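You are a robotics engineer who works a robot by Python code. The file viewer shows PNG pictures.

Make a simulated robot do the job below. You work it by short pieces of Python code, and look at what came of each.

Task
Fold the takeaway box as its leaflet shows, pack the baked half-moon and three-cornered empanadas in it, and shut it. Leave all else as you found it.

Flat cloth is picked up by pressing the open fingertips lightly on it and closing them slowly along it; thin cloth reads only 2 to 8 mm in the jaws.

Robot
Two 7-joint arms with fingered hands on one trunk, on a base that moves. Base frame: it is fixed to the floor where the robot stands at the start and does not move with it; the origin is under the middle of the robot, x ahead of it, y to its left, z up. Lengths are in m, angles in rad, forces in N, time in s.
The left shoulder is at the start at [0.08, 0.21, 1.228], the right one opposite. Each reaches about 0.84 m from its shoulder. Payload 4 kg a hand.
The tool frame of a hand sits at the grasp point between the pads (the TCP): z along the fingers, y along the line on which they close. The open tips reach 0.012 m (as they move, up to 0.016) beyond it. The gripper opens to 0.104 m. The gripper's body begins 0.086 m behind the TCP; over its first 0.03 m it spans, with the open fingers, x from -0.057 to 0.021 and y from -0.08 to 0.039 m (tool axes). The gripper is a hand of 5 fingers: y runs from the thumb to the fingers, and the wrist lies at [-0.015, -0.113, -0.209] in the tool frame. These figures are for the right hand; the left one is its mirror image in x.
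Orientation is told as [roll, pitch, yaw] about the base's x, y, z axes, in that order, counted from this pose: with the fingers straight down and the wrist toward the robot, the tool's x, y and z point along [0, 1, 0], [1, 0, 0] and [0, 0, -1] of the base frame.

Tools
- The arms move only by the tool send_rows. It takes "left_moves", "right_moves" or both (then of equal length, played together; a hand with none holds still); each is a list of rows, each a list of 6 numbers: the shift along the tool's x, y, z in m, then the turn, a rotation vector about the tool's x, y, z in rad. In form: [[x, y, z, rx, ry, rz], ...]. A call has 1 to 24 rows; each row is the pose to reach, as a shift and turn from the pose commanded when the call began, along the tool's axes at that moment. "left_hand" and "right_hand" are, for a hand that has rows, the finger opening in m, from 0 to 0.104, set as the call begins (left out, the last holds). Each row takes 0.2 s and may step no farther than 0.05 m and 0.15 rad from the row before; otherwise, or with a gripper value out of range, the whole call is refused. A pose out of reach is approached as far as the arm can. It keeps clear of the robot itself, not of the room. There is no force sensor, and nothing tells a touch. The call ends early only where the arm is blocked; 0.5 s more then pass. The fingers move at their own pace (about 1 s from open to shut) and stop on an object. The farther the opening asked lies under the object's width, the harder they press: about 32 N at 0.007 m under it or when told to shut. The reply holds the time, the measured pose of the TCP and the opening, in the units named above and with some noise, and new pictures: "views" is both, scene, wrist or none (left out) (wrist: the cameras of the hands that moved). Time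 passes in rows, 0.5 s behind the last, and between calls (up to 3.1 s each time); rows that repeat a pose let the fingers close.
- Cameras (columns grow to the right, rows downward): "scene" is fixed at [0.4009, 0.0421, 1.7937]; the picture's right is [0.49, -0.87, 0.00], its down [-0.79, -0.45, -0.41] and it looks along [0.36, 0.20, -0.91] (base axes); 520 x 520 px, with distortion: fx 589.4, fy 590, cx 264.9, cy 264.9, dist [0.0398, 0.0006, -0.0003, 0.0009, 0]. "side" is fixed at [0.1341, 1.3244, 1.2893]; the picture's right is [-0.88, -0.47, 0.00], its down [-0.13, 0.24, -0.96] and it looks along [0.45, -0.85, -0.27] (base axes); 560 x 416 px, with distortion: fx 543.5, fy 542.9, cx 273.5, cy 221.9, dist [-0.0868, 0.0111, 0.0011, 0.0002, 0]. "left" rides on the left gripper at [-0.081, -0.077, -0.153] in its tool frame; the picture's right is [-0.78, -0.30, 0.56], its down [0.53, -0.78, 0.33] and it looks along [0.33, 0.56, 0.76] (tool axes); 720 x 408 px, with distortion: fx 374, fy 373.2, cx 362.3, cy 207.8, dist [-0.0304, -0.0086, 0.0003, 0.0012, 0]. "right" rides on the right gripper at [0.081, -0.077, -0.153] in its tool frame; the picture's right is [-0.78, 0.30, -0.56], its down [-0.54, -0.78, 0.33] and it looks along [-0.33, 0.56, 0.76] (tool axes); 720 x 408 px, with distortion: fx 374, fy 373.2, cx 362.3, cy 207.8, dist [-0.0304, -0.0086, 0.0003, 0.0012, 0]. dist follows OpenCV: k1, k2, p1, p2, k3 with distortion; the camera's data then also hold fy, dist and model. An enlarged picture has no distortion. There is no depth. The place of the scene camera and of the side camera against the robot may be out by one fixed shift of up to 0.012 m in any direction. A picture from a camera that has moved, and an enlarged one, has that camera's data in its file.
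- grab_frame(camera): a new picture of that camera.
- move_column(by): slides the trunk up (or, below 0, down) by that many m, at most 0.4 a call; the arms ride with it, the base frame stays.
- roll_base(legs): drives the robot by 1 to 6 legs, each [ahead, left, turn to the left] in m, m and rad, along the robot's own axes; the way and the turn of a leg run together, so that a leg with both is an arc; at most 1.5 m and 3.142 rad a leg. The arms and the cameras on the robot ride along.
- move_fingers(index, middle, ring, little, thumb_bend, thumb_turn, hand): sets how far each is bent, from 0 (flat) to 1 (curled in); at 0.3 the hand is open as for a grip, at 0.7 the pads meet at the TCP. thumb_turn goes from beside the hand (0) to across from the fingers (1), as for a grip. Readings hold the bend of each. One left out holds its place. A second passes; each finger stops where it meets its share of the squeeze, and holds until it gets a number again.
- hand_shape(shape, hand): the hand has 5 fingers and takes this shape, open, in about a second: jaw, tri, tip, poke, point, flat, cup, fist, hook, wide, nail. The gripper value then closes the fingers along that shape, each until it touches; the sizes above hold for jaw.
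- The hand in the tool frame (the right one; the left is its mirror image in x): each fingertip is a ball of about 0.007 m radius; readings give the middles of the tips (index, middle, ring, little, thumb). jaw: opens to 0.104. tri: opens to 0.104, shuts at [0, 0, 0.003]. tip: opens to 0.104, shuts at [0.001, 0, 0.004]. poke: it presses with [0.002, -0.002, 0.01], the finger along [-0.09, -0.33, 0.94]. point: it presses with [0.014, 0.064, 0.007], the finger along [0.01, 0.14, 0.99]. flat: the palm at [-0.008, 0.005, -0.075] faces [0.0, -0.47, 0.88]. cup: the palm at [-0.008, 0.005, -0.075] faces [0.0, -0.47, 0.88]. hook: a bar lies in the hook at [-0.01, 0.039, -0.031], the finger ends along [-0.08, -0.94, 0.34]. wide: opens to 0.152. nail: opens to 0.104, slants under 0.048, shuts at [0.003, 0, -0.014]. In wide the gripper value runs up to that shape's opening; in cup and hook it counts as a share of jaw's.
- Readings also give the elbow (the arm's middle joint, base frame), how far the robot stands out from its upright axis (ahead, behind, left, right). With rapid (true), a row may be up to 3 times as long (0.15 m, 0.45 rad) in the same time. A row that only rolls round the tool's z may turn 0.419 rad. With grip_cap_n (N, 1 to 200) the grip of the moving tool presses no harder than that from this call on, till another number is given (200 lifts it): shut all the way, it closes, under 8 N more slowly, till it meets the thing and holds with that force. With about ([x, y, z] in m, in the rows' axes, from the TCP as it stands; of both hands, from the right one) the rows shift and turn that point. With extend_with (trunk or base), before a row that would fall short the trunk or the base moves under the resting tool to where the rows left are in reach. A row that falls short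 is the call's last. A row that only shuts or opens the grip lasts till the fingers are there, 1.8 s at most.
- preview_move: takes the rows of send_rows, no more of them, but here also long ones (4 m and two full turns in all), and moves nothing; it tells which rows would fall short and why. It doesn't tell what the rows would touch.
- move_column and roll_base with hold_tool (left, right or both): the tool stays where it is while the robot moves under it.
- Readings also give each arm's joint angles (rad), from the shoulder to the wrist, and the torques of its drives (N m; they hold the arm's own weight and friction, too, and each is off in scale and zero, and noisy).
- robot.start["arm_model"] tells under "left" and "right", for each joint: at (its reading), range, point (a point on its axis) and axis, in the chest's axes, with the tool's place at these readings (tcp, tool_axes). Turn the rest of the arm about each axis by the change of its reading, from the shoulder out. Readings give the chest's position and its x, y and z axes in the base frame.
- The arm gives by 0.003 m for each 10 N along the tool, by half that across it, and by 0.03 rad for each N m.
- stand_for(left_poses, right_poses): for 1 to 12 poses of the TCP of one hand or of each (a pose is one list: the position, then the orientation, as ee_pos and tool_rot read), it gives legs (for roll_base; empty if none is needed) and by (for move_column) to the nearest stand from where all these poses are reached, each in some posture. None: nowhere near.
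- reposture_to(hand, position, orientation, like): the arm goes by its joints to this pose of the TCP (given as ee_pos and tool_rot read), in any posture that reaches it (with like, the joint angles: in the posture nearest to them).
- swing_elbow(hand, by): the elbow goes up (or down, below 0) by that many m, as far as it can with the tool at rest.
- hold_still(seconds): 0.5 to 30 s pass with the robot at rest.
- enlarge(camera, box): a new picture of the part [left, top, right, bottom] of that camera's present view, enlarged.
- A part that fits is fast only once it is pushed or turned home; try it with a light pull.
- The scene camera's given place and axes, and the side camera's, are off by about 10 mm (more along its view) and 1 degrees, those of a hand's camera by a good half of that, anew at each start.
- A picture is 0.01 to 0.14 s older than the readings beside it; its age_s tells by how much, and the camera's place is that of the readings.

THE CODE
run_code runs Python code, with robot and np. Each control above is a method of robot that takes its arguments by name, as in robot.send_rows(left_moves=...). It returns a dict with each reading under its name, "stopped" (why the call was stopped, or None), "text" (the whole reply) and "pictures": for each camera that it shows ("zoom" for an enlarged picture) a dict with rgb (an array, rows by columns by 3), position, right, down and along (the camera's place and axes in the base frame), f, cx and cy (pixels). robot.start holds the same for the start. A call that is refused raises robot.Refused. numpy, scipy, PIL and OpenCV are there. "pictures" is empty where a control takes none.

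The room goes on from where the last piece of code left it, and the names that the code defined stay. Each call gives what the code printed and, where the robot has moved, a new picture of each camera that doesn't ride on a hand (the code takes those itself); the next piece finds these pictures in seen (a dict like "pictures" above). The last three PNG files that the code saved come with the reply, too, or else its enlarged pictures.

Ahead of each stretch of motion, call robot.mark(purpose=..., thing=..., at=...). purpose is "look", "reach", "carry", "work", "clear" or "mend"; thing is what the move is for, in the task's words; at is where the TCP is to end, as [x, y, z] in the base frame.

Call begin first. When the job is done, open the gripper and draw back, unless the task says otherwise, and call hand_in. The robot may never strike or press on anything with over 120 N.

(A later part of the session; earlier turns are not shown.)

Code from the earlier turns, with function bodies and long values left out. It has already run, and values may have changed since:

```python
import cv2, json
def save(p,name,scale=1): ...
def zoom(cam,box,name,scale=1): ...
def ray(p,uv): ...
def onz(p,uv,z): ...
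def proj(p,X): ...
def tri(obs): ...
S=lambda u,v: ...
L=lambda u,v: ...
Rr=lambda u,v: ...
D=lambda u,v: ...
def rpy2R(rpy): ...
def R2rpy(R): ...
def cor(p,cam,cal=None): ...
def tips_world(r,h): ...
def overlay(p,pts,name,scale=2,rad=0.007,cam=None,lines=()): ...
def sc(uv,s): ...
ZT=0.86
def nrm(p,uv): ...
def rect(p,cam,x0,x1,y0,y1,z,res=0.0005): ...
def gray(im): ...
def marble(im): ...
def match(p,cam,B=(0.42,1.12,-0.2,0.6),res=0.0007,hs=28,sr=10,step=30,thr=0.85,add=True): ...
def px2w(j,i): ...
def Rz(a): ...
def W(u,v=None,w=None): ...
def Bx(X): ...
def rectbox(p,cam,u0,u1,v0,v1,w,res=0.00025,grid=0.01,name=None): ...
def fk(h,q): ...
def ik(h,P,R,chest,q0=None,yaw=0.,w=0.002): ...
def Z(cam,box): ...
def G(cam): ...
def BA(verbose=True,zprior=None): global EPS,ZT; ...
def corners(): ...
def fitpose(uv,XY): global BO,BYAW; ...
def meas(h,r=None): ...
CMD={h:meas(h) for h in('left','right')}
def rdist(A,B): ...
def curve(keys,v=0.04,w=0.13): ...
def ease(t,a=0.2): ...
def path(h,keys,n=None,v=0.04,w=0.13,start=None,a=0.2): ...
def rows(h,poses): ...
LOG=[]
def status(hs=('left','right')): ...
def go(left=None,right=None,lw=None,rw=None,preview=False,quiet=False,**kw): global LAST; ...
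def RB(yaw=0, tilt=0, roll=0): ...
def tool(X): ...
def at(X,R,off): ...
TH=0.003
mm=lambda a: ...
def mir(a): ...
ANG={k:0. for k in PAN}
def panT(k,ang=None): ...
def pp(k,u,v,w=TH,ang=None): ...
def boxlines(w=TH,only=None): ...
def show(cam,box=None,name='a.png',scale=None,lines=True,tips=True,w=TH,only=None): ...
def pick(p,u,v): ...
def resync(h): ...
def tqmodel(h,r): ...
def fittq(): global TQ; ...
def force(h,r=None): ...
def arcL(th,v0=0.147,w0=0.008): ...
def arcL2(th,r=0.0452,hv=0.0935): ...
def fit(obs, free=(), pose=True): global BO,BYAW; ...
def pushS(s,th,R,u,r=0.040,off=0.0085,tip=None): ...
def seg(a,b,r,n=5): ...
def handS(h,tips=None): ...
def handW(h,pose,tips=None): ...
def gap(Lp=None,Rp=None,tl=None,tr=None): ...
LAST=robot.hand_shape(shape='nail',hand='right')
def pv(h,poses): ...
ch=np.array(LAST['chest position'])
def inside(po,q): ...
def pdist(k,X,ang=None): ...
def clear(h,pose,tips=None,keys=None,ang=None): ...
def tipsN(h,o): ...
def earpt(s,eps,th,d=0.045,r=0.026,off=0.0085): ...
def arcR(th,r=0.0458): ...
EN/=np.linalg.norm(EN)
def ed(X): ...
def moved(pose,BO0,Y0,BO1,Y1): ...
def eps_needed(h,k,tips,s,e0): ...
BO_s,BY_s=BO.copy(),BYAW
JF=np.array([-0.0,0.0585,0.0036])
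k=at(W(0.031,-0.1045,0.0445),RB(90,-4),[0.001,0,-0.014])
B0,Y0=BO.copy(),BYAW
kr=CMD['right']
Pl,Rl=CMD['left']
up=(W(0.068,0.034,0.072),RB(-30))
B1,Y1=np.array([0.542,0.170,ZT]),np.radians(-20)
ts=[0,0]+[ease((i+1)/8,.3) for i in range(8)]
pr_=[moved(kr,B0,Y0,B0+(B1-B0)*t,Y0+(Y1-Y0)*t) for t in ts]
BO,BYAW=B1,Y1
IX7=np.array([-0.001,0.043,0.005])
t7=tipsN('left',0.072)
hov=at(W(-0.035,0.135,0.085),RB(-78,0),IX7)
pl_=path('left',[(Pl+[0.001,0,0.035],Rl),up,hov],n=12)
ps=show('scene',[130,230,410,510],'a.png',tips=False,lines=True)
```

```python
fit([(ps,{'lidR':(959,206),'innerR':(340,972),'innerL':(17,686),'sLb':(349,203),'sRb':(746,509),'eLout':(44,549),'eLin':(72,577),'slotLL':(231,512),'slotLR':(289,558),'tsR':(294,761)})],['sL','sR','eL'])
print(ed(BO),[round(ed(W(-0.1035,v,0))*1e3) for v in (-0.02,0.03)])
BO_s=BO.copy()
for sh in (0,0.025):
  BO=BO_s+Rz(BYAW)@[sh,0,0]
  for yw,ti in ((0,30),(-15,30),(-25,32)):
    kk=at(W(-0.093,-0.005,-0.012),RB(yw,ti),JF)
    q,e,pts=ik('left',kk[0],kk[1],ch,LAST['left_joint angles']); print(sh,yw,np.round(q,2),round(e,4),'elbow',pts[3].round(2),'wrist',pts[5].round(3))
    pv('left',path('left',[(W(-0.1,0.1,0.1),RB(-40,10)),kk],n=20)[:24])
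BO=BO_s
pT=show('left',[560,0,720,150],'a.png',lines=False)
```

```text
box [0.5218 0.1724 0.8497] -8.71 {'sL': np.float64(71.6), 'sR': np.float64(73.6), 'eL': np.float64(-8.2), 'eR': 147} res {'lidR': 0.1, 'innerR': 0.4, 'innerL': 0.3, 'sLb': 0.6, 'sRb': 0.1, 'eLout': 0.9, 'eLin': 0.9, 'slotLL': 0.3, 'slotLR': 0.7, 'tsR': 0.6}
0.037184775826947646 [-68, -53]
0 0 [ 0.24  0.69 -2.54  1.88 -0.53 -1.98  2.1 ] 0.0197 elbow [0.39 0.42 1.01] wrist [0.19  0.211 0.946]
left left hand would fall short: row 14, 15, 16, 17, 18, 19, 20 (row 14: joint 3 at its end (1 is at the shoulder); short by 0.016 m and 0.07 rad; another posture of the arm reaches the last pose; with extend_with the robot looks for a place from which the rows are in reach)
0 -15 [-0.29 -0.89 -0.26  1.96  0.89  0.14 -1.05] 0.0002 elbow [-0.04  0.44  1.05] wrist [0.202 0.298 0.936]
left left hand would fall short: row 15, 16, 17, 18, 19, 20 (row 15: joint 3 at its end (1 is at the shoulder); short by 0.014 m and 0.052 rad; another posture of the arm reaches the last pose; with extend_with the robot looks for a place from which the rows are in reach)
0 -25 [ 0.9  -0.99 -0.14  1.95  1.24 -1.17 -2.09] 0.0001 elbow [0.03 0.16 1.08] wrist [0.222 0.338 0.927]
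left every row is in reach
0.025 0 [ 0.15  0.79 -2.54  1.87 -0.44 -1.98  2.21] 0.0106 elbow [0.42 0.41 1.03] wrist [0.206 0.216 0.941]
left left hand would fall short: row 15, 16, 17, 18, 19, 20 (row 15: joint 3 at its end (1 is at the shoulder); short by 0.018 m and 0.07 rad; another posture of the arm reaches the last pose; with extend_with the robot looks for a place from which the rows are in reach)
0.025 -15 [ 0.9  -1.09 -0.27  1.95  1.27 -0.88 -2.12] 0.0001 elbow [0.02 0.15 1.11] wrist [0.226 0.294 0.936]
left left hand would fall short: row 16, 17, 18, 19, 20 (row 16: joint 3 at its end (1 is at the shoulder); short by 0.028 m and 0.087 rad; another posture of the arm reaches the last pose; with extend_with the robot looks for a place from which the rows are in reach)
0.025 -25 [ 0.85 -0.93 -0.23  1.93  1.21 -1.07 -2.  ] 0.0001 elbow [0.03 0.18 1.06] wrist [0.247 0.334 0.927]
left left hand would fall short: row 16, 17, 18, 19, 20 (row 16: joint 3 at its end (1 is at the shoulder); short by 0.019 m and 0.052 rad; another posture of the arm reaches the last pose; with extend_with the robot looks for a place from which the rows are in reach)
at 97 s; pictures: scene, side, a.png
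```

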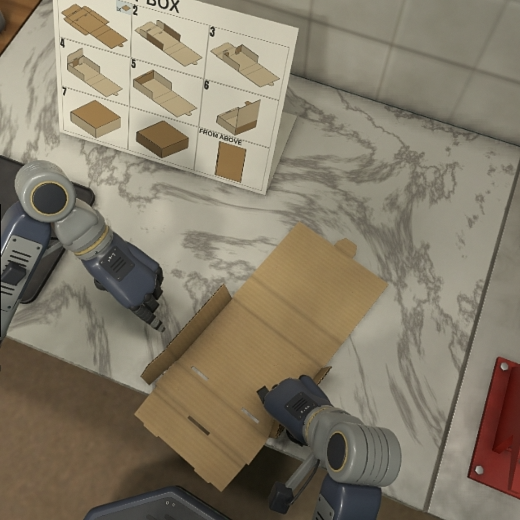

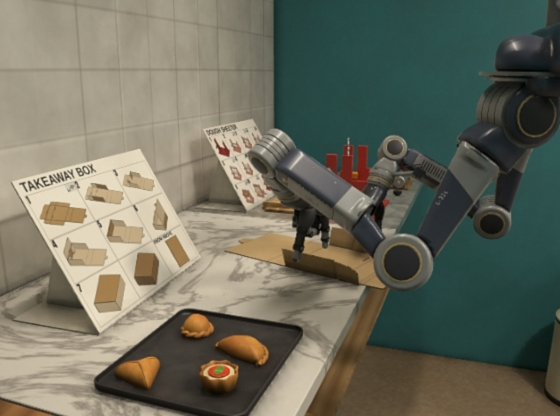

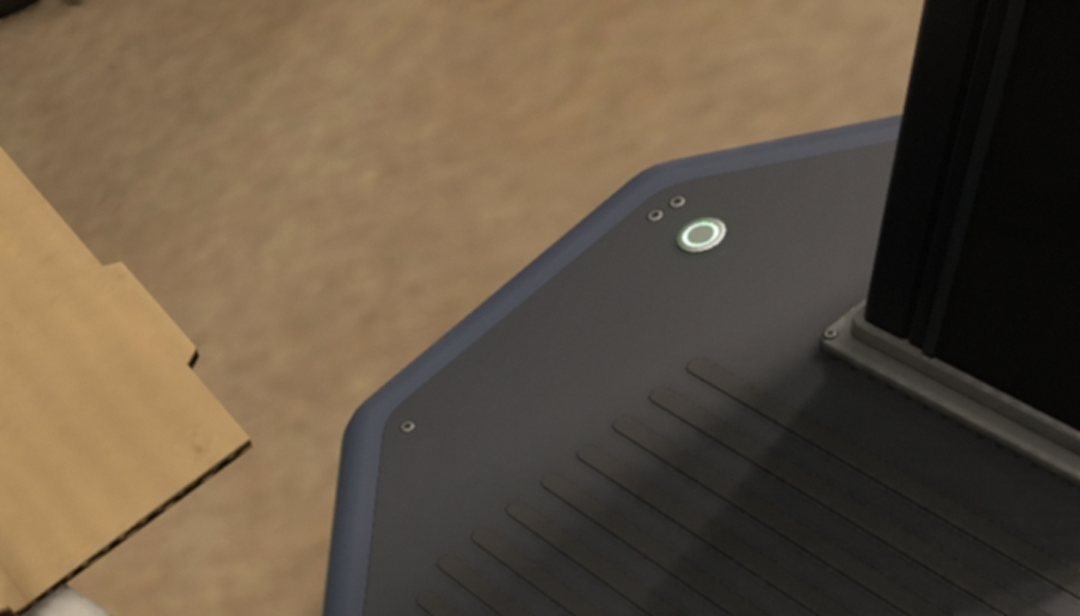

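```python
def track(h,poses,chest,q0=None,every=3):
    q=np.array(LAST[h+'_joint angles'] if q0 is None else q0); out=[]
    for i,k in enumerate(poses):
        q,e,pts=ik(h,k[0],k[1],np.array(chest),q,w=0.004)
        if i%every==0 or i==len(poses)-1: print('   ',np.round(q,2),round(e,4),'elb',pts[3].round(2))
    return q
seqL=path('left',[(W(-0.04,0.15,0.03),RB(-90,0)),(W(-0.06,0.1,0.12),RB(-50,10)),at(W(-0.093,-0.005,-0.012),RB(0,30),JF),at(W(-0.07,-0.005,0.055),RB(0,22),JF),at(W(0.045,-0.005,0.055),RB(0,0),JF)],n=28)
for chx in ([0.01,0.157,1.228],[0.0,0.11,1.228],[0.0,0.11,1.17]):
    print(chx); track('left',seqL,chx,every=4)
    track('right',[at(W(0.112,-0.018,0.01),RB(90,-16),[0,0.046,0.004])],chx)
```

```text
[0.01, 0.157, 1.228]
    [ 0.42  1.   -0.55  0.93  1.14 -1.85 -1.51] 0.0001 elb [0.31 0.48 1.05]
    [ 0.49  0.78 -0.6   1.15  1.08 -1.81 -1.49] 0.0 elb [0.26 0.47 1.  ]
    [ 0.52  0.64 -0.54  1.47  1.06 -1.78 -1.13] 0.0 elb [0.23 0.46 0.98]
    [ 0.52  0.43 -0.48  1.88  0.86 -1.62 -0.65] 0.0 elb [0.18 0.43 0.95]
    [ 0.46 -0.4  -0.55  2.1   0.32 -0.84 -0.63] 0.0001 elb [-0.03  0.32  0.96]
    [ 0.55 -0.78 -0.65  1.83  0.18 -0.05 -0.66] 0.0 elb [-0.11  0.26  1.03]
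    [ 1.28 -1.09 -1.15  2.04 -0.38 -0.7  -0.76] 0.0001 elb [-0.01  0.11  1.1 ]
    [ 1.73 -1.12 -1.53  1.71 -0.8  -1.02 -0.54] 0.0 elb [0.11 0.1  1.1 ]
    [ 1.75 -1.12 -1.55  1.69 -0.81 -1.03 -0.53] 0.0 elb [0.12 0.1  1.1 ]
    [-0.02  1.1  -0.53  0.58  0.8  -1.45 -1.12] 0.0004 elb [ 0.35 -0.06  1.08]
[0.0, 0.11, 1.228]
    [ 0.47  1.07 -0.55  0.79  1.14 -1.86 -1.63] 0.0002 elb [0.3  0.44 1.07]
    [ 0.55  0.84 -0.59  1.04  1.09 -1.84 -1.6 ] 0.0 elb [0.25 0.44 1.02]
    [ 0.59  0.7  -0.52  1.38  1.09 -1.82 -1.24] 0.0 elb [0.22 0.43 0.99]
    [ 0.62  0.47 -0.44  1.8   0.94 -1.67 -0.75] 0.0 elb [0.17 0.4  0.95]
    [ 0.59 -0.35 -0.46  2.09  0.53 -0.97 -0.83] 0.0001 elb [-0.03  0.26  0.95]
    [ 0.46 -0.7  -0.48  1.88  0.61 -0.15 -0.98] 0.0 elb [-0.11  0.24  1.01]
    [ 1.37 -0.98 -1.14  2.09 -0.22 -0.86 -0.86] 0.0001 elb [0.01 0.07 1.07]
    [ 1.84 -1.09 -1.54  1.75 -0.69 -1.09 -0.68] 0.0005 elb [0.13 0.06 1.09]
    [ 1.84 -1.06 -1.57  1.74 -0.7  -1.1  -0.64] 0.0037 elb [0.13 0.06 1.08]
    [-0.16  1.2  -0.51  0.37  0.8  -1.36 -1.12] 0.0007 elb [ 0.35 -0.07  1.1 ]
[0.0, 0.11, 1.17]
    [ 0.47  1.16 -0.51  0.83  1.18 -1.96 -1.54] 0.0002 elb [0.31 0.45 1.03]
    [ 0.54  0.91 -0.55  1.12  1.15 -1.95 -1.49] 0.0 elb [0.27 0.45 0.97]
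    [ 0.56  0.8  -0.47  1.43  1.15 -1.92 -1.11] 0.0 elb [0.24 0.44 0.95]
    [ 0.57  0.62 -0.38  1.84  1.01 -1.78 -0.6 ] 0.0 elb [0.21 0.41 0.92]
    [ 0.52 -0.23 -0.46  2.24  0.43 -1.13 -0.59] 0.0001 elb [-0.    0.28  0.88]
    [ 0.52 -0.77 -0.56  2.08  0.22 -0.29 -0.66] 0.0 elb [-0.12  0.22  0.97]
    [ 1.39 -0.9  -1.39  2.2  -0.42 -1.07 -0.64] 0.0001 elb [0.02 0.09 0.99]
    [ 1.84 -1.12 -1.7   1.83 -0.79 -1.23 -0.62] 0.0067 elb [0.13 0.05 1.04]
    [ 1.84 -1.12 -1.7   1.82 -0.8  -1.22 -0.61] 0.0099 elb [0.13 0.05 1.04]
    [-0.13  1.25 -0.51  0.48  0.8  -1.49 -1.05] 0.0005 elb [ 0.36 -0.07  1.06]
at 97 s; pictures: none, as the robot has not moved
```

```python
robot.mark(purpose='reach',thing='left ear of the takeaway box',at=[float(x) for x in W(-0.043,0.16,0.03)])
r=robot.roll_base(legs=[[-0.105,-0.015,0.0]],hold_tool='both'); LAST=r; LOG.append(r); print(r['text']); status()
ps=show('scene',[130,230,410,510],'a.png',tips=True,lines=True)
pL=show('left',[240,60,680,408],'c.png',lines=True)
pR=show('right',[100,60,480,400],'b.png',lines=True)
```

```text
clock: 100.1
left_ee_pos: [0.564, 0.353, 0.9378]
left_tool_rot: [0.002, -0.001, -1.706]
left_width: 0.0922
left_shape: nail
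left_bend: [0.35, 0.93, 0.95, 0.96, 0.35, 0.98]
left_fingertips: [[-0.0001, 0.0525, 0.0042], [0.0079, -0.0044, -0.0471], [0.0247, -0.0064, -0.0547], [0.0372, -0.0082, -0.0618], [0.0, -0.0526, 0.0023]]
left_joint angles: [0.452, 1.005, -0.538, 0.935, 1.138, -1.869, -1.522]
left_joint torques: [0.15, 12.84, 2.58, 5.1, 1.13, -0.04, 0.03]
left_elbow: [0.3072, 0.4647, 1.0531]
right_ee_pos: [0.5379, 0.0618, 0.8794]
right_tool_rot: [0.004, 0.067, 1.227]
right_width: 0.0235
right_shape: nail
right_bend: [0.71, 0.99, 1.0, 1.0, 0.5, 1.0]
right_fingertips: [[0.0019, 0.0211, -0.0157], [-0.0087, -0.0037, -0.0556], [-0.0241, -0.0052, -0.0639], [-0.0372, -0.0055, -0.0689], [0.0034, -0.0112, -0.0164]]
right_joint angles: [0.271, 0.658, -0.548, 1.342, 0.799, -1.539, -0.859]
right_joint torques: [0.56, 11.6, 2.14, 5.23, 0.65, 0.46, -0.09]
right_elbow: [0.2533, -0.1213, 0.9808]
trunk travel left (down, up): [-0.603, 0.237]
robot x, y, heading: [0.01, 0.1412, 0.003]
stands out: [0.626, 0.27, 0.391, 0.328]
chest position: [0.0154, 0.1416, 1.2273]
chest axes: [[1.0, -0.0001, -0.0034], [0.0001, 1.0, -0.0007], [0.0034, 0.0007, 1.0]]
left box [ 14.4 184.9  88.1] dev mm [ 1.7  1.7 -1.9] rot [-0.001 -0.002  0.004] w 0.0922 tips(box) [[15.2, 132.4, 84.0], [13.5, 237.5, 85.8]] tq [0.15, 12.84, 2.58, 5.1, 1.13, -0.04, 0.03]
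right box [  32.7 -106.9   29.7] dev mm [ 1.2 -0.7 -0.2] rot [0.004 0.003 0.005] w 0.0235 tips(box) [[35.1, -84.9, 44.0], [27.5, -116.2, 46.9]] tq [0.56, 11.6, 2.14, 5.23, 0.65, 0.46, -0.09]
at 102 s; pictures: scene, side, a.png, c.png, b.png
```

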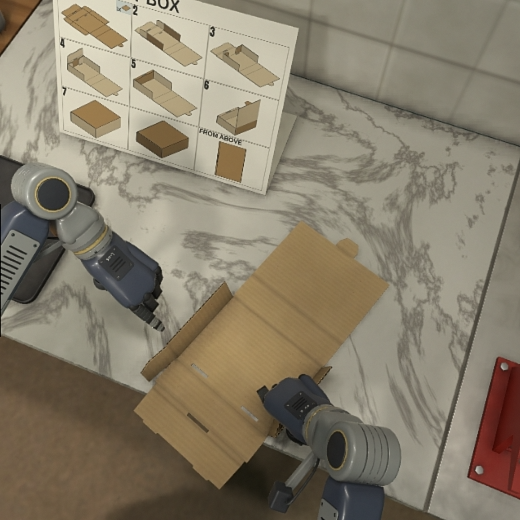

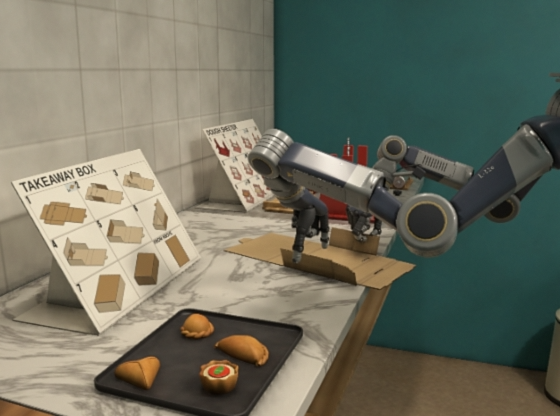

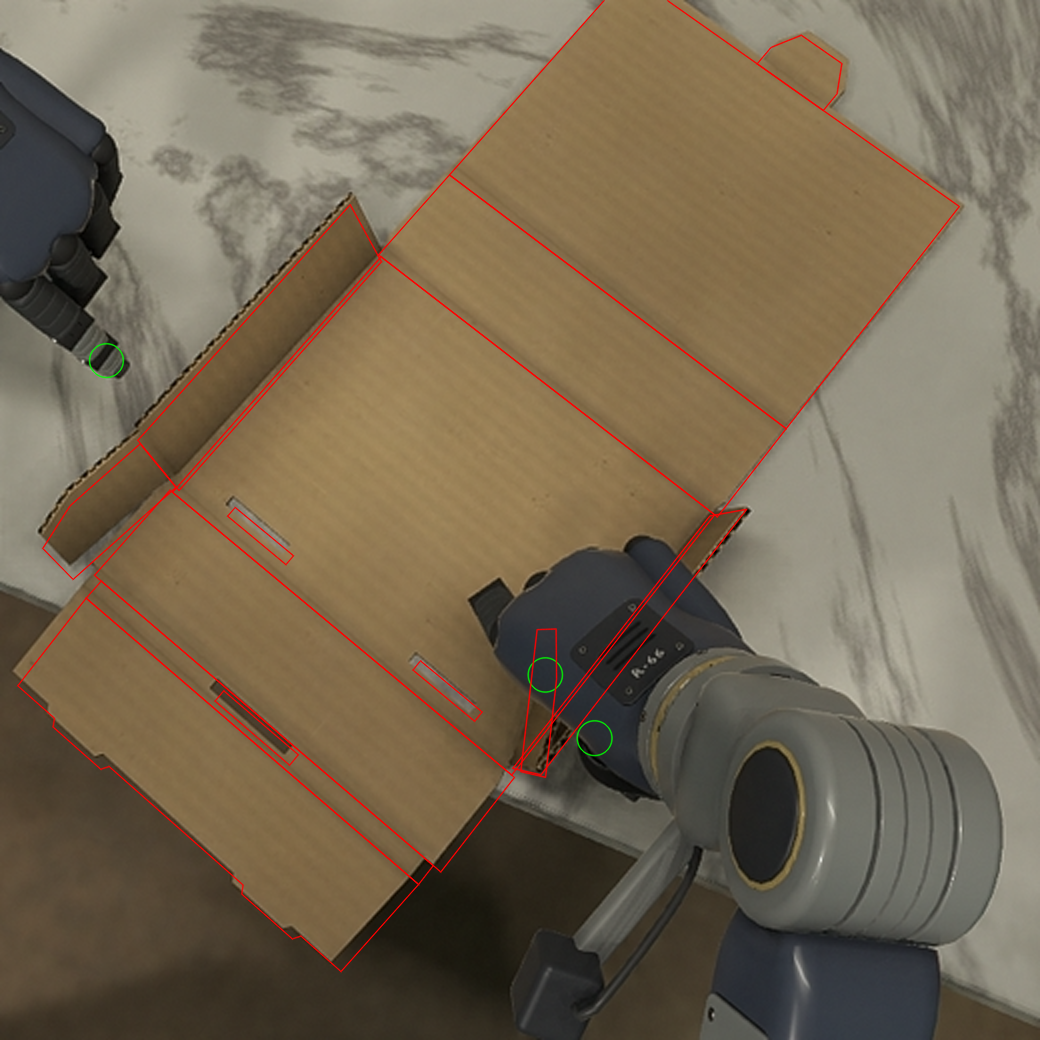

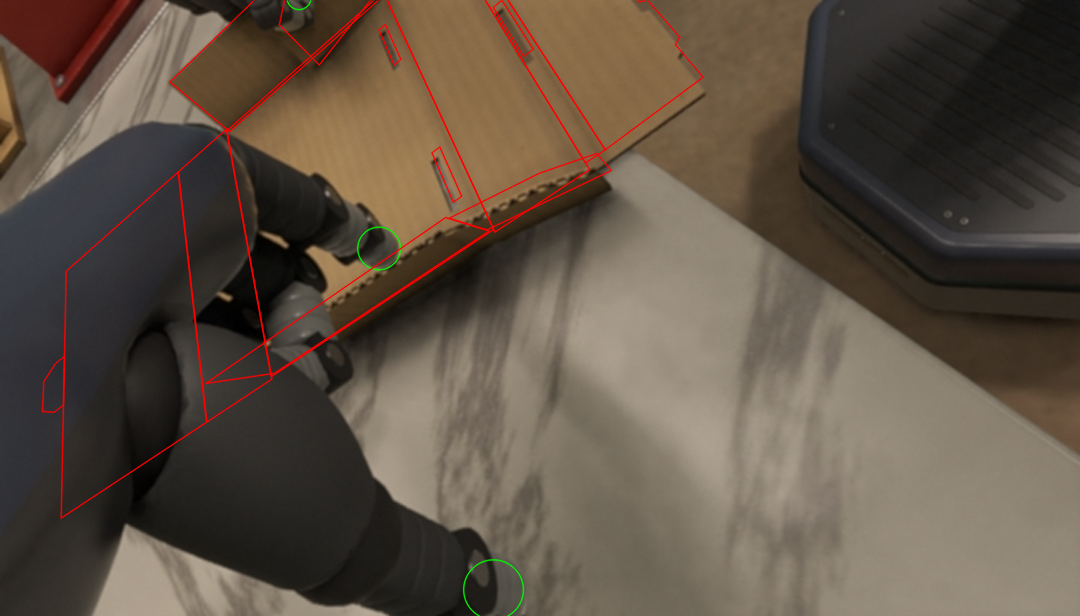

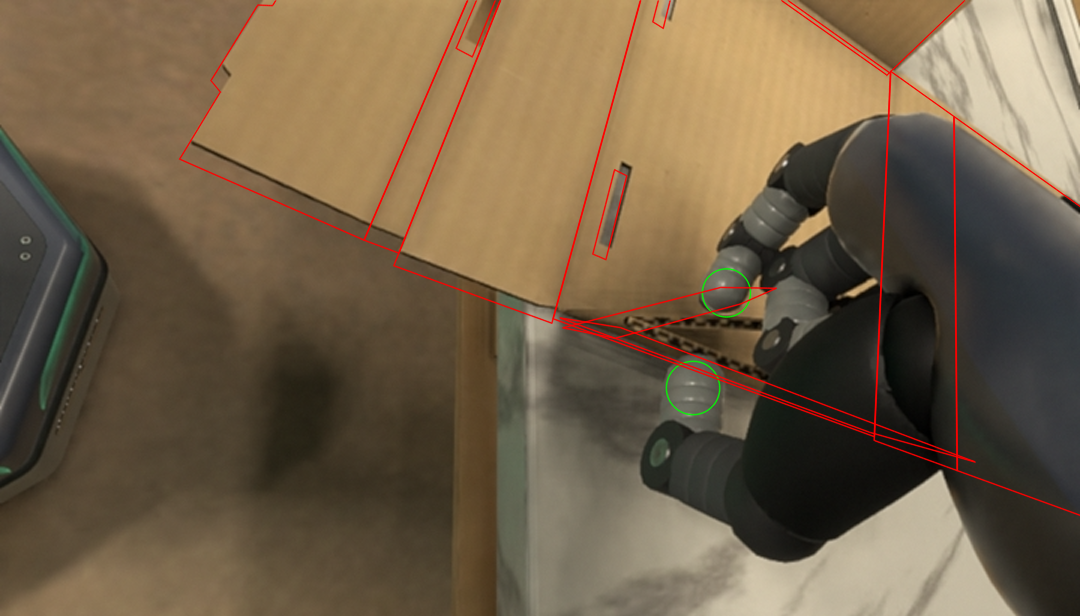

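```python
robot.mark(purpose='clear',thing='right ear of the takeaway box',at=[float(x) for x in W(0.1,-0.085,0.075)])
r=robot.move_fingers(hand='right',index=0.40,thumb_bend=0.39,thumb_turn=0.98); LAST=r; print(r['stopped'],r['right_fingertips'],r['right_bend'],r['right_width'])
CMD['left']=meas('left'); CMD['right']=meas('right')
TI=np.array(r['right_fingertips'][0]); TT=np.array(r['right_fingertips'][4])
Pr,Rr_=CMD['right']
pr_=path('right',[(Pr+[0.002,0.003,0.04],Rr_),at(W(0.10,-0.045,0.05),RB(86,-14),TI)],n=7)
IX7=np.array([-0.001,0.043,0.005])
pl_=path('left',[at(W(-0.040,0.142,0.062),RB(-90,0),IX7)],n=7)
print(gap(pl_,pr_)); 
r=go(pl_,pr_,lw=0.072); print(force('left'),force('right'),LAST['left_fingertips'],LAST['left_width'])
ps=show('scene',[130,230,410,510],'a.png',tips=False,lines=False)
pL=show('left',[240,60,680,408],'c.png',lines=False)
pR=show('right',[0,0,480,400],'b.png',lines=False)
```

```text
None [[0.0042, 0.0275, -0.0107], [-0.0087, -0.0037, -0.0556], [-0.0241, -0.0052, -0.0639], [-0.0372, -0.0055, -0.0689], [0.0098, -0.033, -0.0041]] [0.64, 0.99, 1.0, 1.0, 0.39, 1.0] 0.0451
[168. 167. 167. 167. 169. 173. 175.]
left box [-37.9 184.4  68.1] dev mm [ 1.  -0.7  1.1] rot [-0.    -0.002 -0.001] w 0.0922 tips(box) [[-38.1, 131.9, 63.9], [-37.9, 237.0, 65.8]] tq [-0.29, 11.55, 3.13, 4.26, 1.07, 0.04, -0.02]
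right box [103.  -73.8  47.5] dev mm [0.9 0.6 1.3] rot [-0.003  0.005 -0.   ] w 0.05 tips(box) [[98.6, -48.8, 46.9], [86.4, -112.3, 59.4]] tq [0.53, 15.25, 2.3, 5.12, 0.41, 0.41, -0.01]
[-0.4 -0.6 -0.5] [-1.1  0.8 -0.8] [[-0.0001, 0.0525, 0.0042], [0.0079, -0.0044, -0.0471], [0.0247, -0.0064, -0.0547], [0.0372, -0.0082, -0.0618], [0.0, -0.0526, 0.0023]] 0.0922
at 106 s; pictures: scene, side, a.png, c.png, b.png
```

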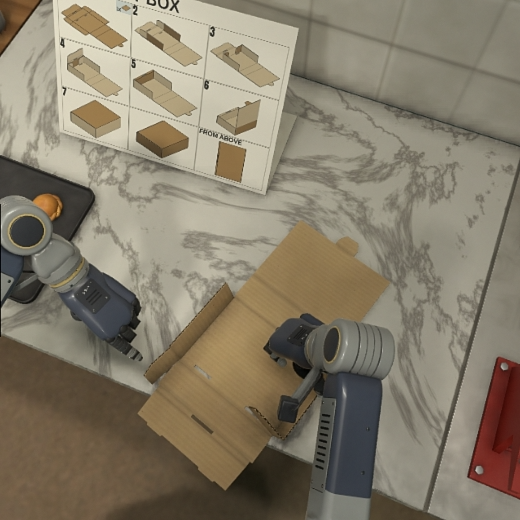

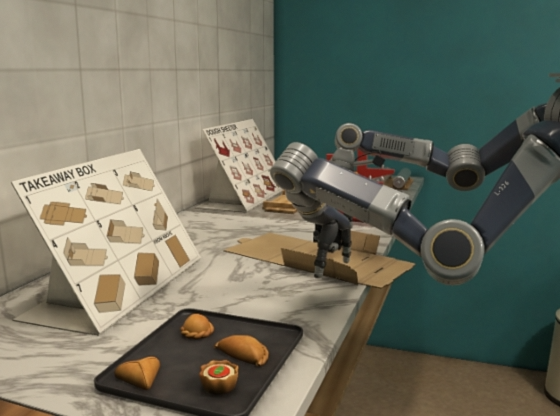

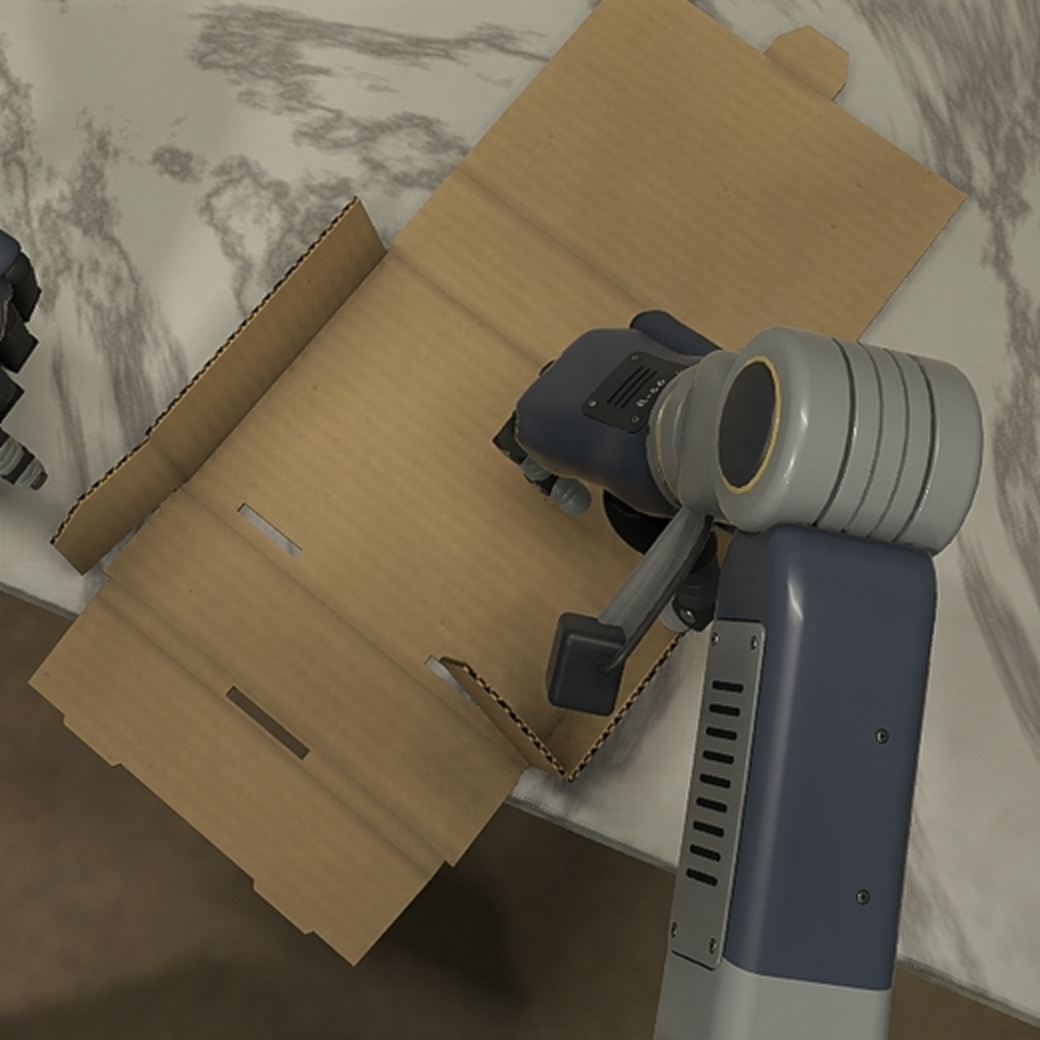

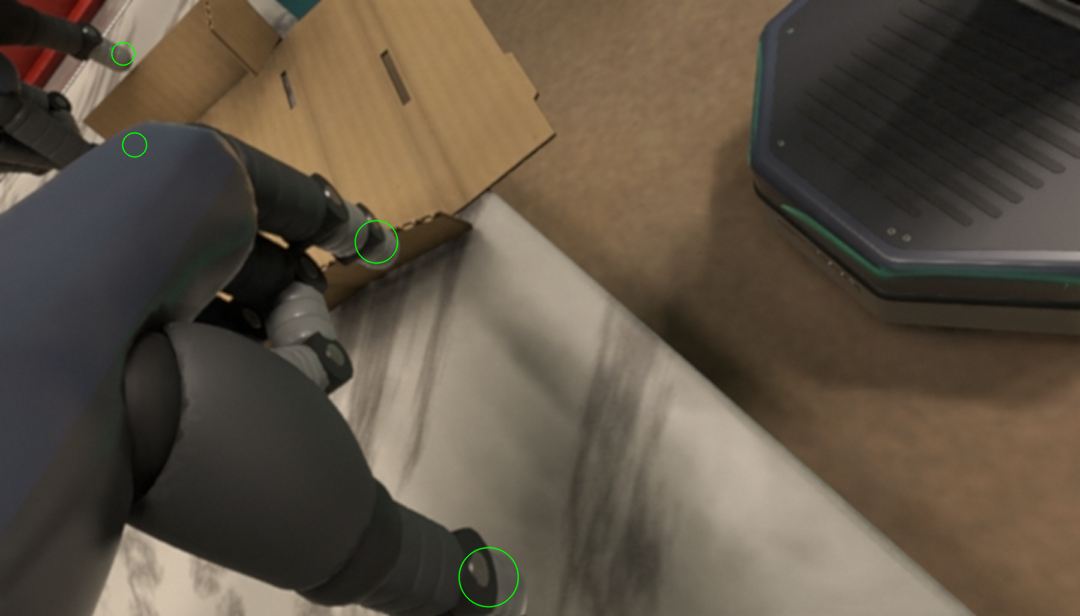

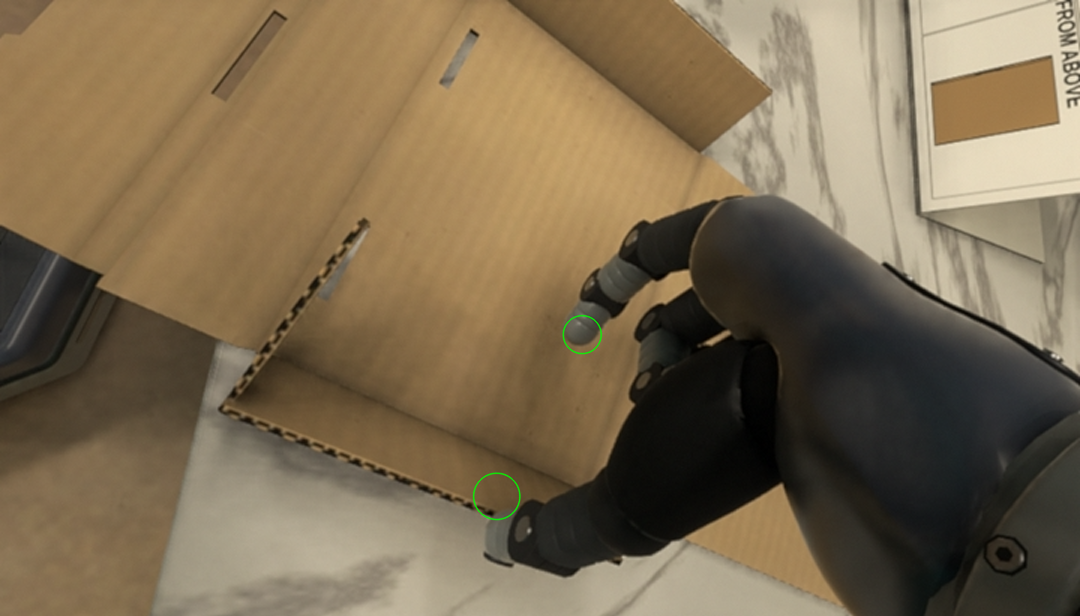

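```python
ANG['eR']=92; ANG['sR']=70
fit([(ps,{'lidR':(966,199),'innerR':(354,965),'innerL':(29,682),'sLb':(358,197),'sRf':(569,776),'eLout':(55,543),'eLin':(84,573),'slotLL':(242,508),'tsR':(305,754),'eRout':(443,658),'eRch':(468,662)})],['sL','sR','eL','eR'])
def nowtips():
    t=robot.preview_move(left_moves=[[0]*6],right_moves=[[0]*6])['text']; out={}
    for l in t.split('\n')[1:]:
        if 'fingertips' in l:
            h=l.split()[0]; X=np.array(json.loads(l[l.index('[['):])); out[h]=(X-CMD[h][0])@CMD[h][1]
    return out
print(nowtips())
for n,uv in [('slotLL',(473,33)),('slotLR',(444,85)),('tsL',(280,15)),('tsR',(219,96)),('frontR',(98,287))]: print(n,Bx(onz(*pick(pR,*uv),ZT+TH))*1e3)
for n,uv in [('innerL',(554,133)),('tsL',(406,101)),('tsR',(383,53))]: print(n,Bx(onz(*pick(pL,*uv),ZT+TH))*1e3)
```

```text
box [0.5267 0.1693 0.8497] -8.33 {'sL': np.float64(71.1), 'sR': np.float64(78.5), 'eL': np.float64(-8.4), 'eR': np.float64(95.5)} res {'lidR': 1.0, 'innerR': 0.8, 'innerL': 0.7, 'sLb': 0.5, 'sRf': 11.1, 'eLout': 0.5, 'eLin': 0.5, 'slotLL': 0.9, 'tsR': 0.8, 'eRout': 1.8, 'eRch': 12.2}
{'left': array([[ 0.0008,  0.0527,  0.0037],
       [ 0.0084, -0.0031, -0.0473],
       [ 0.0262, -0.0058, -0.0553],
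       [ 0.038 , -0.0076, -0.0623],
       [ 0.0008, -0.0525,  0.0027]]), 'right': array([[ 0.0052,  0.0457,  0.003 ],
       [-0.0081, -0.0019, -0.0563],
       [-0.0256, -0.0043, -0.065 ],
       [-0.038 , -0.0058, -0.0698],
       [ 0.0024, -0.0468,  0.0023]])}
slotLL [ 8.1149 68.9128  3.    ]
slotLR [ 8.5722 37.343   3.    ]
tsL [-53.9913  20.9933   3.    ]
tsR [-53.904  -20.6372   3.    ]
frontR [-48.9513 -97.5877   3.    ]
innerL [-104.5446   93.4191    3.    ]
tsL [-53.5052  22.2705   3.    ]
tsR [-53.24   -18.2466   3.    ]
at 108 s; pictures: scene, side
```

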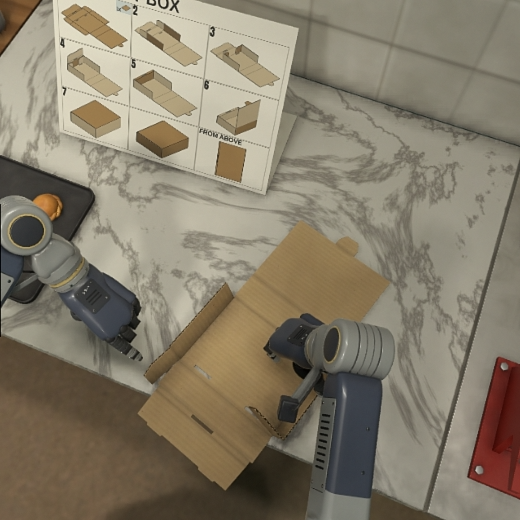

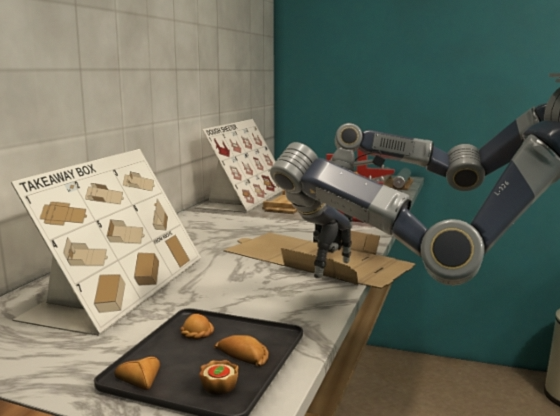

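```python
ANG['sR']=65; ANG['eR']=92
fit([(ps,{'lidR':(966,199),'innerR':(354,965),'innerL':(29,682),'slotLL':(242,508),'tsR':(305,754),'sRf':(569,778,.0015),'eRout':(443,658,.0015),'eRch':(468,662,.0015)}),(pR,{'sRf':(224,408,.0015),'eRout':(365,221,.0015)})],['sR','eR'])
for n,a,b in [('sRf',(569,778),(224,408)),('eRout',(443,658),(365,221))]:
    X,e=tri([pick(ps,*a),pick(pR,*b)]); print(n,Bx(X)*1e3,e)
show('scene',[200,340,340,460],'a.png',tips=False); show('right',[60,60,440,400],'b.png',tips=False);
```

```text
box [0.5266 0.169  0.8497] -8.29 {'sL': np.float64(71.1), 'sR': np.float64(75.9), 'eL': np.float64(-8.4), 'eR': np.float64(97.0)} res {'lidR': 0.9, 'innerR': 1.0, 'innerL': 0.7, 'slotLL': 0.6, 'tsR': 1.0, 'sRf': 7.4, 'eRout': 2.4, 'eRch': 14.7}
sRf [   2.777  -115.3895   46.4822] [4.147147815209437e-05, 4.14714781520197e-05]
eRout [  9.6941 -44.3947  32.1945] [0.00035551223493755584, 0.0003555122349376041]
at 111 s; pictures: a.png, b.png
```

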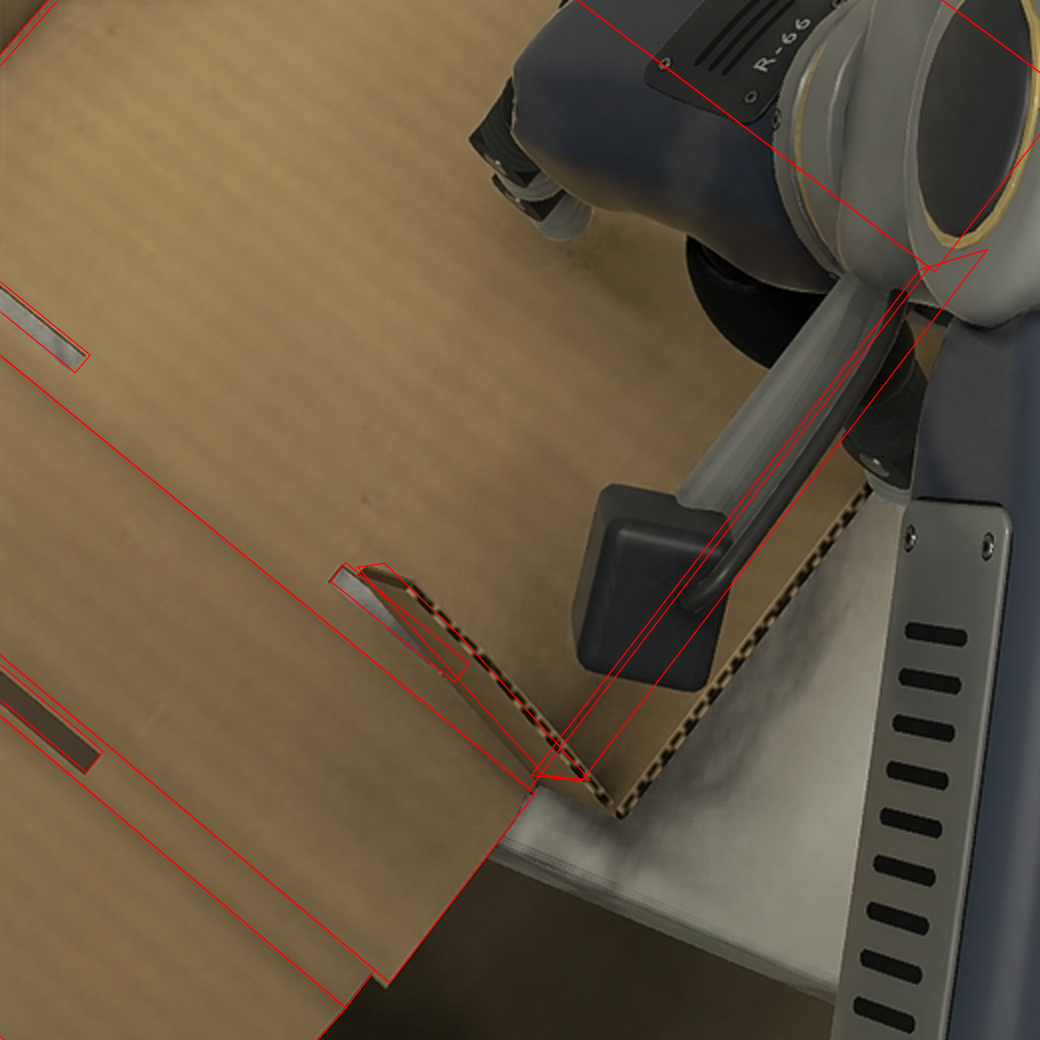

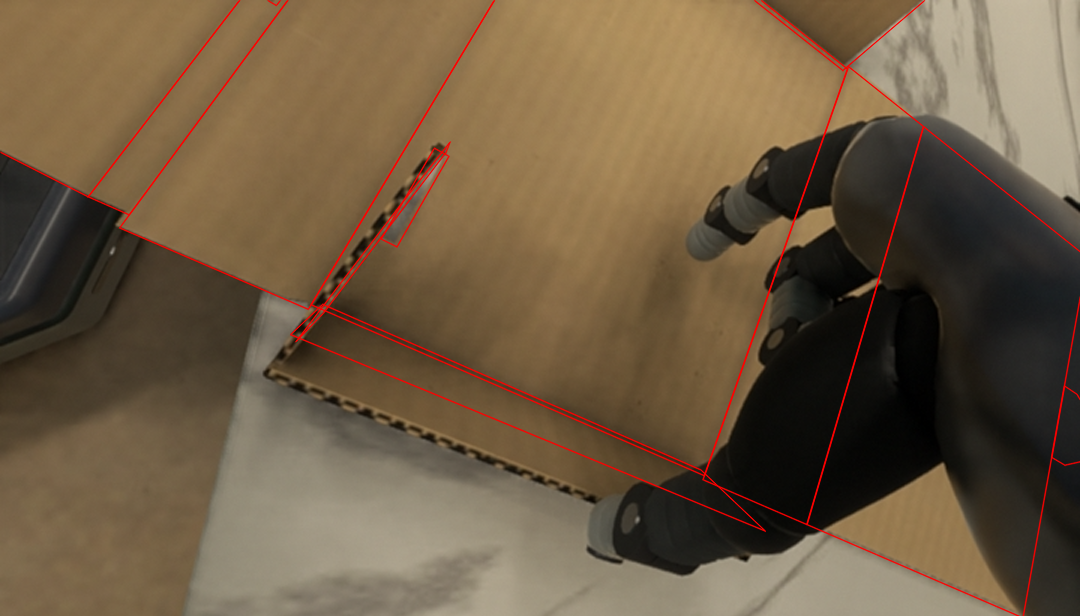

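```python
fit([(ps,{'lidR':(966,199),'innerR':(354,965),'innerL':(29,682),'slotLL':(242,508),'tsR':(305,754),'sRf':(569,778,.0015),'eRin':(443,658,.0015),'eRout':(468,662,.0015)}),(pR,{'sRf':(224,408,.0015),'eRin':(365,221,.0015)})],['sR','eR'])
tR=nowtips()['right']; TI=tR[0].copy(); print(tR)
RH=RB(84,-17)
for v in (-0.03,-0.026,-0.022,-0.018):
    k=at(W(0.115,v,0.0105),RH,TI)
    a=[a for a in np.arange(66,110,1.) if clear('right',k,tR,['sR'],{**ANG,'sR':a})['sR']>-0.2][0]
    print(v,'wall',a,'thumb',np.round(Bx(k[0]+k[1]@tR[4])*1e3))
pv('right',[at(W(0.115,-0.024,0.005),RH,TI)])
q,e,pts=ik('right',*at(W(0.115,-0.024,0.005),RH,TI),np.array(LAST['chest position']),LAST['right_joint angles']); print(q,e)
```

```text
box [0.5263 0.1695 0.8497] -8.35 {'sL': np.float64(71.1), 'sR': np.float64(66.5), 'eL': np.float64(-8.4), 'eR': np.float64(98.2)} res {'lidR': 0.6, 'innerR': 0.3, 'innerL': 0.3, 'slotLL': 0.7, 'tsR': 0.4, 'sRf': 0.8, 'eRin': 1.4, 'eRout': 1.4}
[[ 0.0054  0.0468  0.0037]
 [-0.0081 -0.0019 -0.0563]
 [-0.0256 -0.0043 -0.065 ]
 [-0.038  -0.0058 -0.0698]
 [ 0.0024 -0.0468  0.0023]]
-0.03 wall 77.0 thumb [ 109. -119.   39.]
-0.026 wall 83.0 thumb [ 109. -115.   39.]
-0.022 wall 88.0 thumb [ 109. -111.   39.]
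-0.018 wall 93.0 thumb [ 109. -107.   39.]
right every row is in reach
[-0.0315  1.1076 -0.5809  0.5713  0.8072 -1.4106 -1.0069] 1.7791018928009865e-05
at 114 s; pictures: scene, side
```

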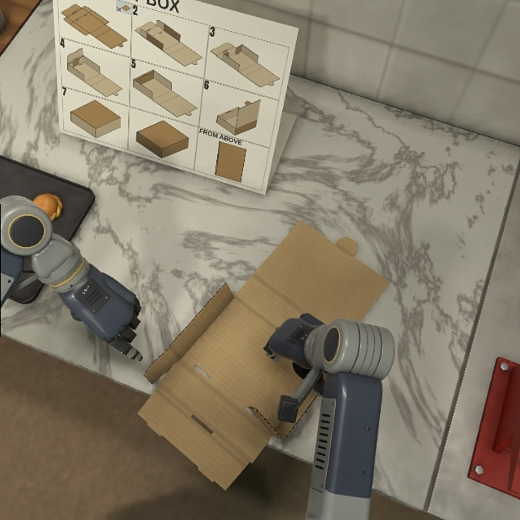

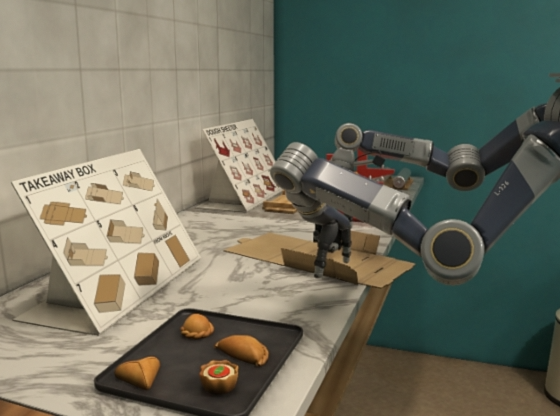

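```python
resync('right'); resync('left')
kh=at(W(0.108,-0.039,0.0105),RH,TI)
print(clear('right',kh,tR,['sR','eR','base']))
pr_=path('right',[(kh[0]+[0,-0.004,0.012],RH),kh],n=4)+[(kh[0]+[0,0,-0.004],RH),(kh[0]+[0,0,-0.008],RH)]
thw=71; RE=RB(-90,0)
t7=tipsN('left',0.070); t7[[0,4],2]=0.005; IX7=t7[0].copy()
k0=at(earpt(1,-8,thw,0.045,0.030,0.019),RE,IX7)
pl_=path('left',[k0],n=6)
print([clear('left',k,t7,['sL','eL']) for k in pl_])
r=go(pl_,pr_,lw=0.068,grip_cap_n=200); print(force('left'),force('right'),LAST['left_fingertips'],LAST['right_fingertips'])
pL=show('left',[240,60,680,408],'c.png',lines=True)
pR=show('right',[60,60,440,400],'b.png',lines=True)
```

```text
{'sR': 1.2, 'eR': 84.0, 'base': 0.5}
[{'sL': 48.7, 'eL': 24.8}, {'sL': 45.2, 'eL': 18.1}, {'sL': 39.8, 'eL': 12.8}, {'sL': 31.9, 'eL': 9.5}, {'sL': 24.9, 'eL': 5.3}, {'sL': 22.3, 'eL': 4.0}]
left box [-38.2 171.4  26.4] dev mm [ 0.2 -0.1 -0.3] rot [ 0.002  0.001 -0.   ] w 0.067 tips(box) [[-38.3, 130.0, 25.9], [-36.2, 213.0, 26.5]] tq [-0.27, 11.61, 2.85, 4.87, 1.13, 0.09, -0.01]
right box [109.5 -82.9  27.6] dev mm [0.7 0.1 7.9] rot [ 0.027 -0.01   0.004] w 0.0785 tips(box) [[107.6, -40.2, 12.4], [101.7, -130.4, 37.4]] tq [-2.36, 7.15, -0.6, 0.74, -0.09, 0.75, -0.12]
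[-0.7 -0.5 -0.8] [-3.1 -3.8 18.2] [[0.0, 0.0414, 0.0005], [0.0086, -0.0039, -0.0468], [0.0247, -0.0064, -0.0547], [0.0363, -0.0082, -0.062], [0.002, -0.0416, 0.0]] [[0.0062, 0.0448, 0.0035], [-0.0087, -0.0037, -0.0556], [-0.0241, -0.0052, -0.0639], [-0.0372, -0.0055, -0.0689], [0.0029, -0.0489, 0.0033]]
at 118 s; pictures: scene, side, c.png, b.png
```

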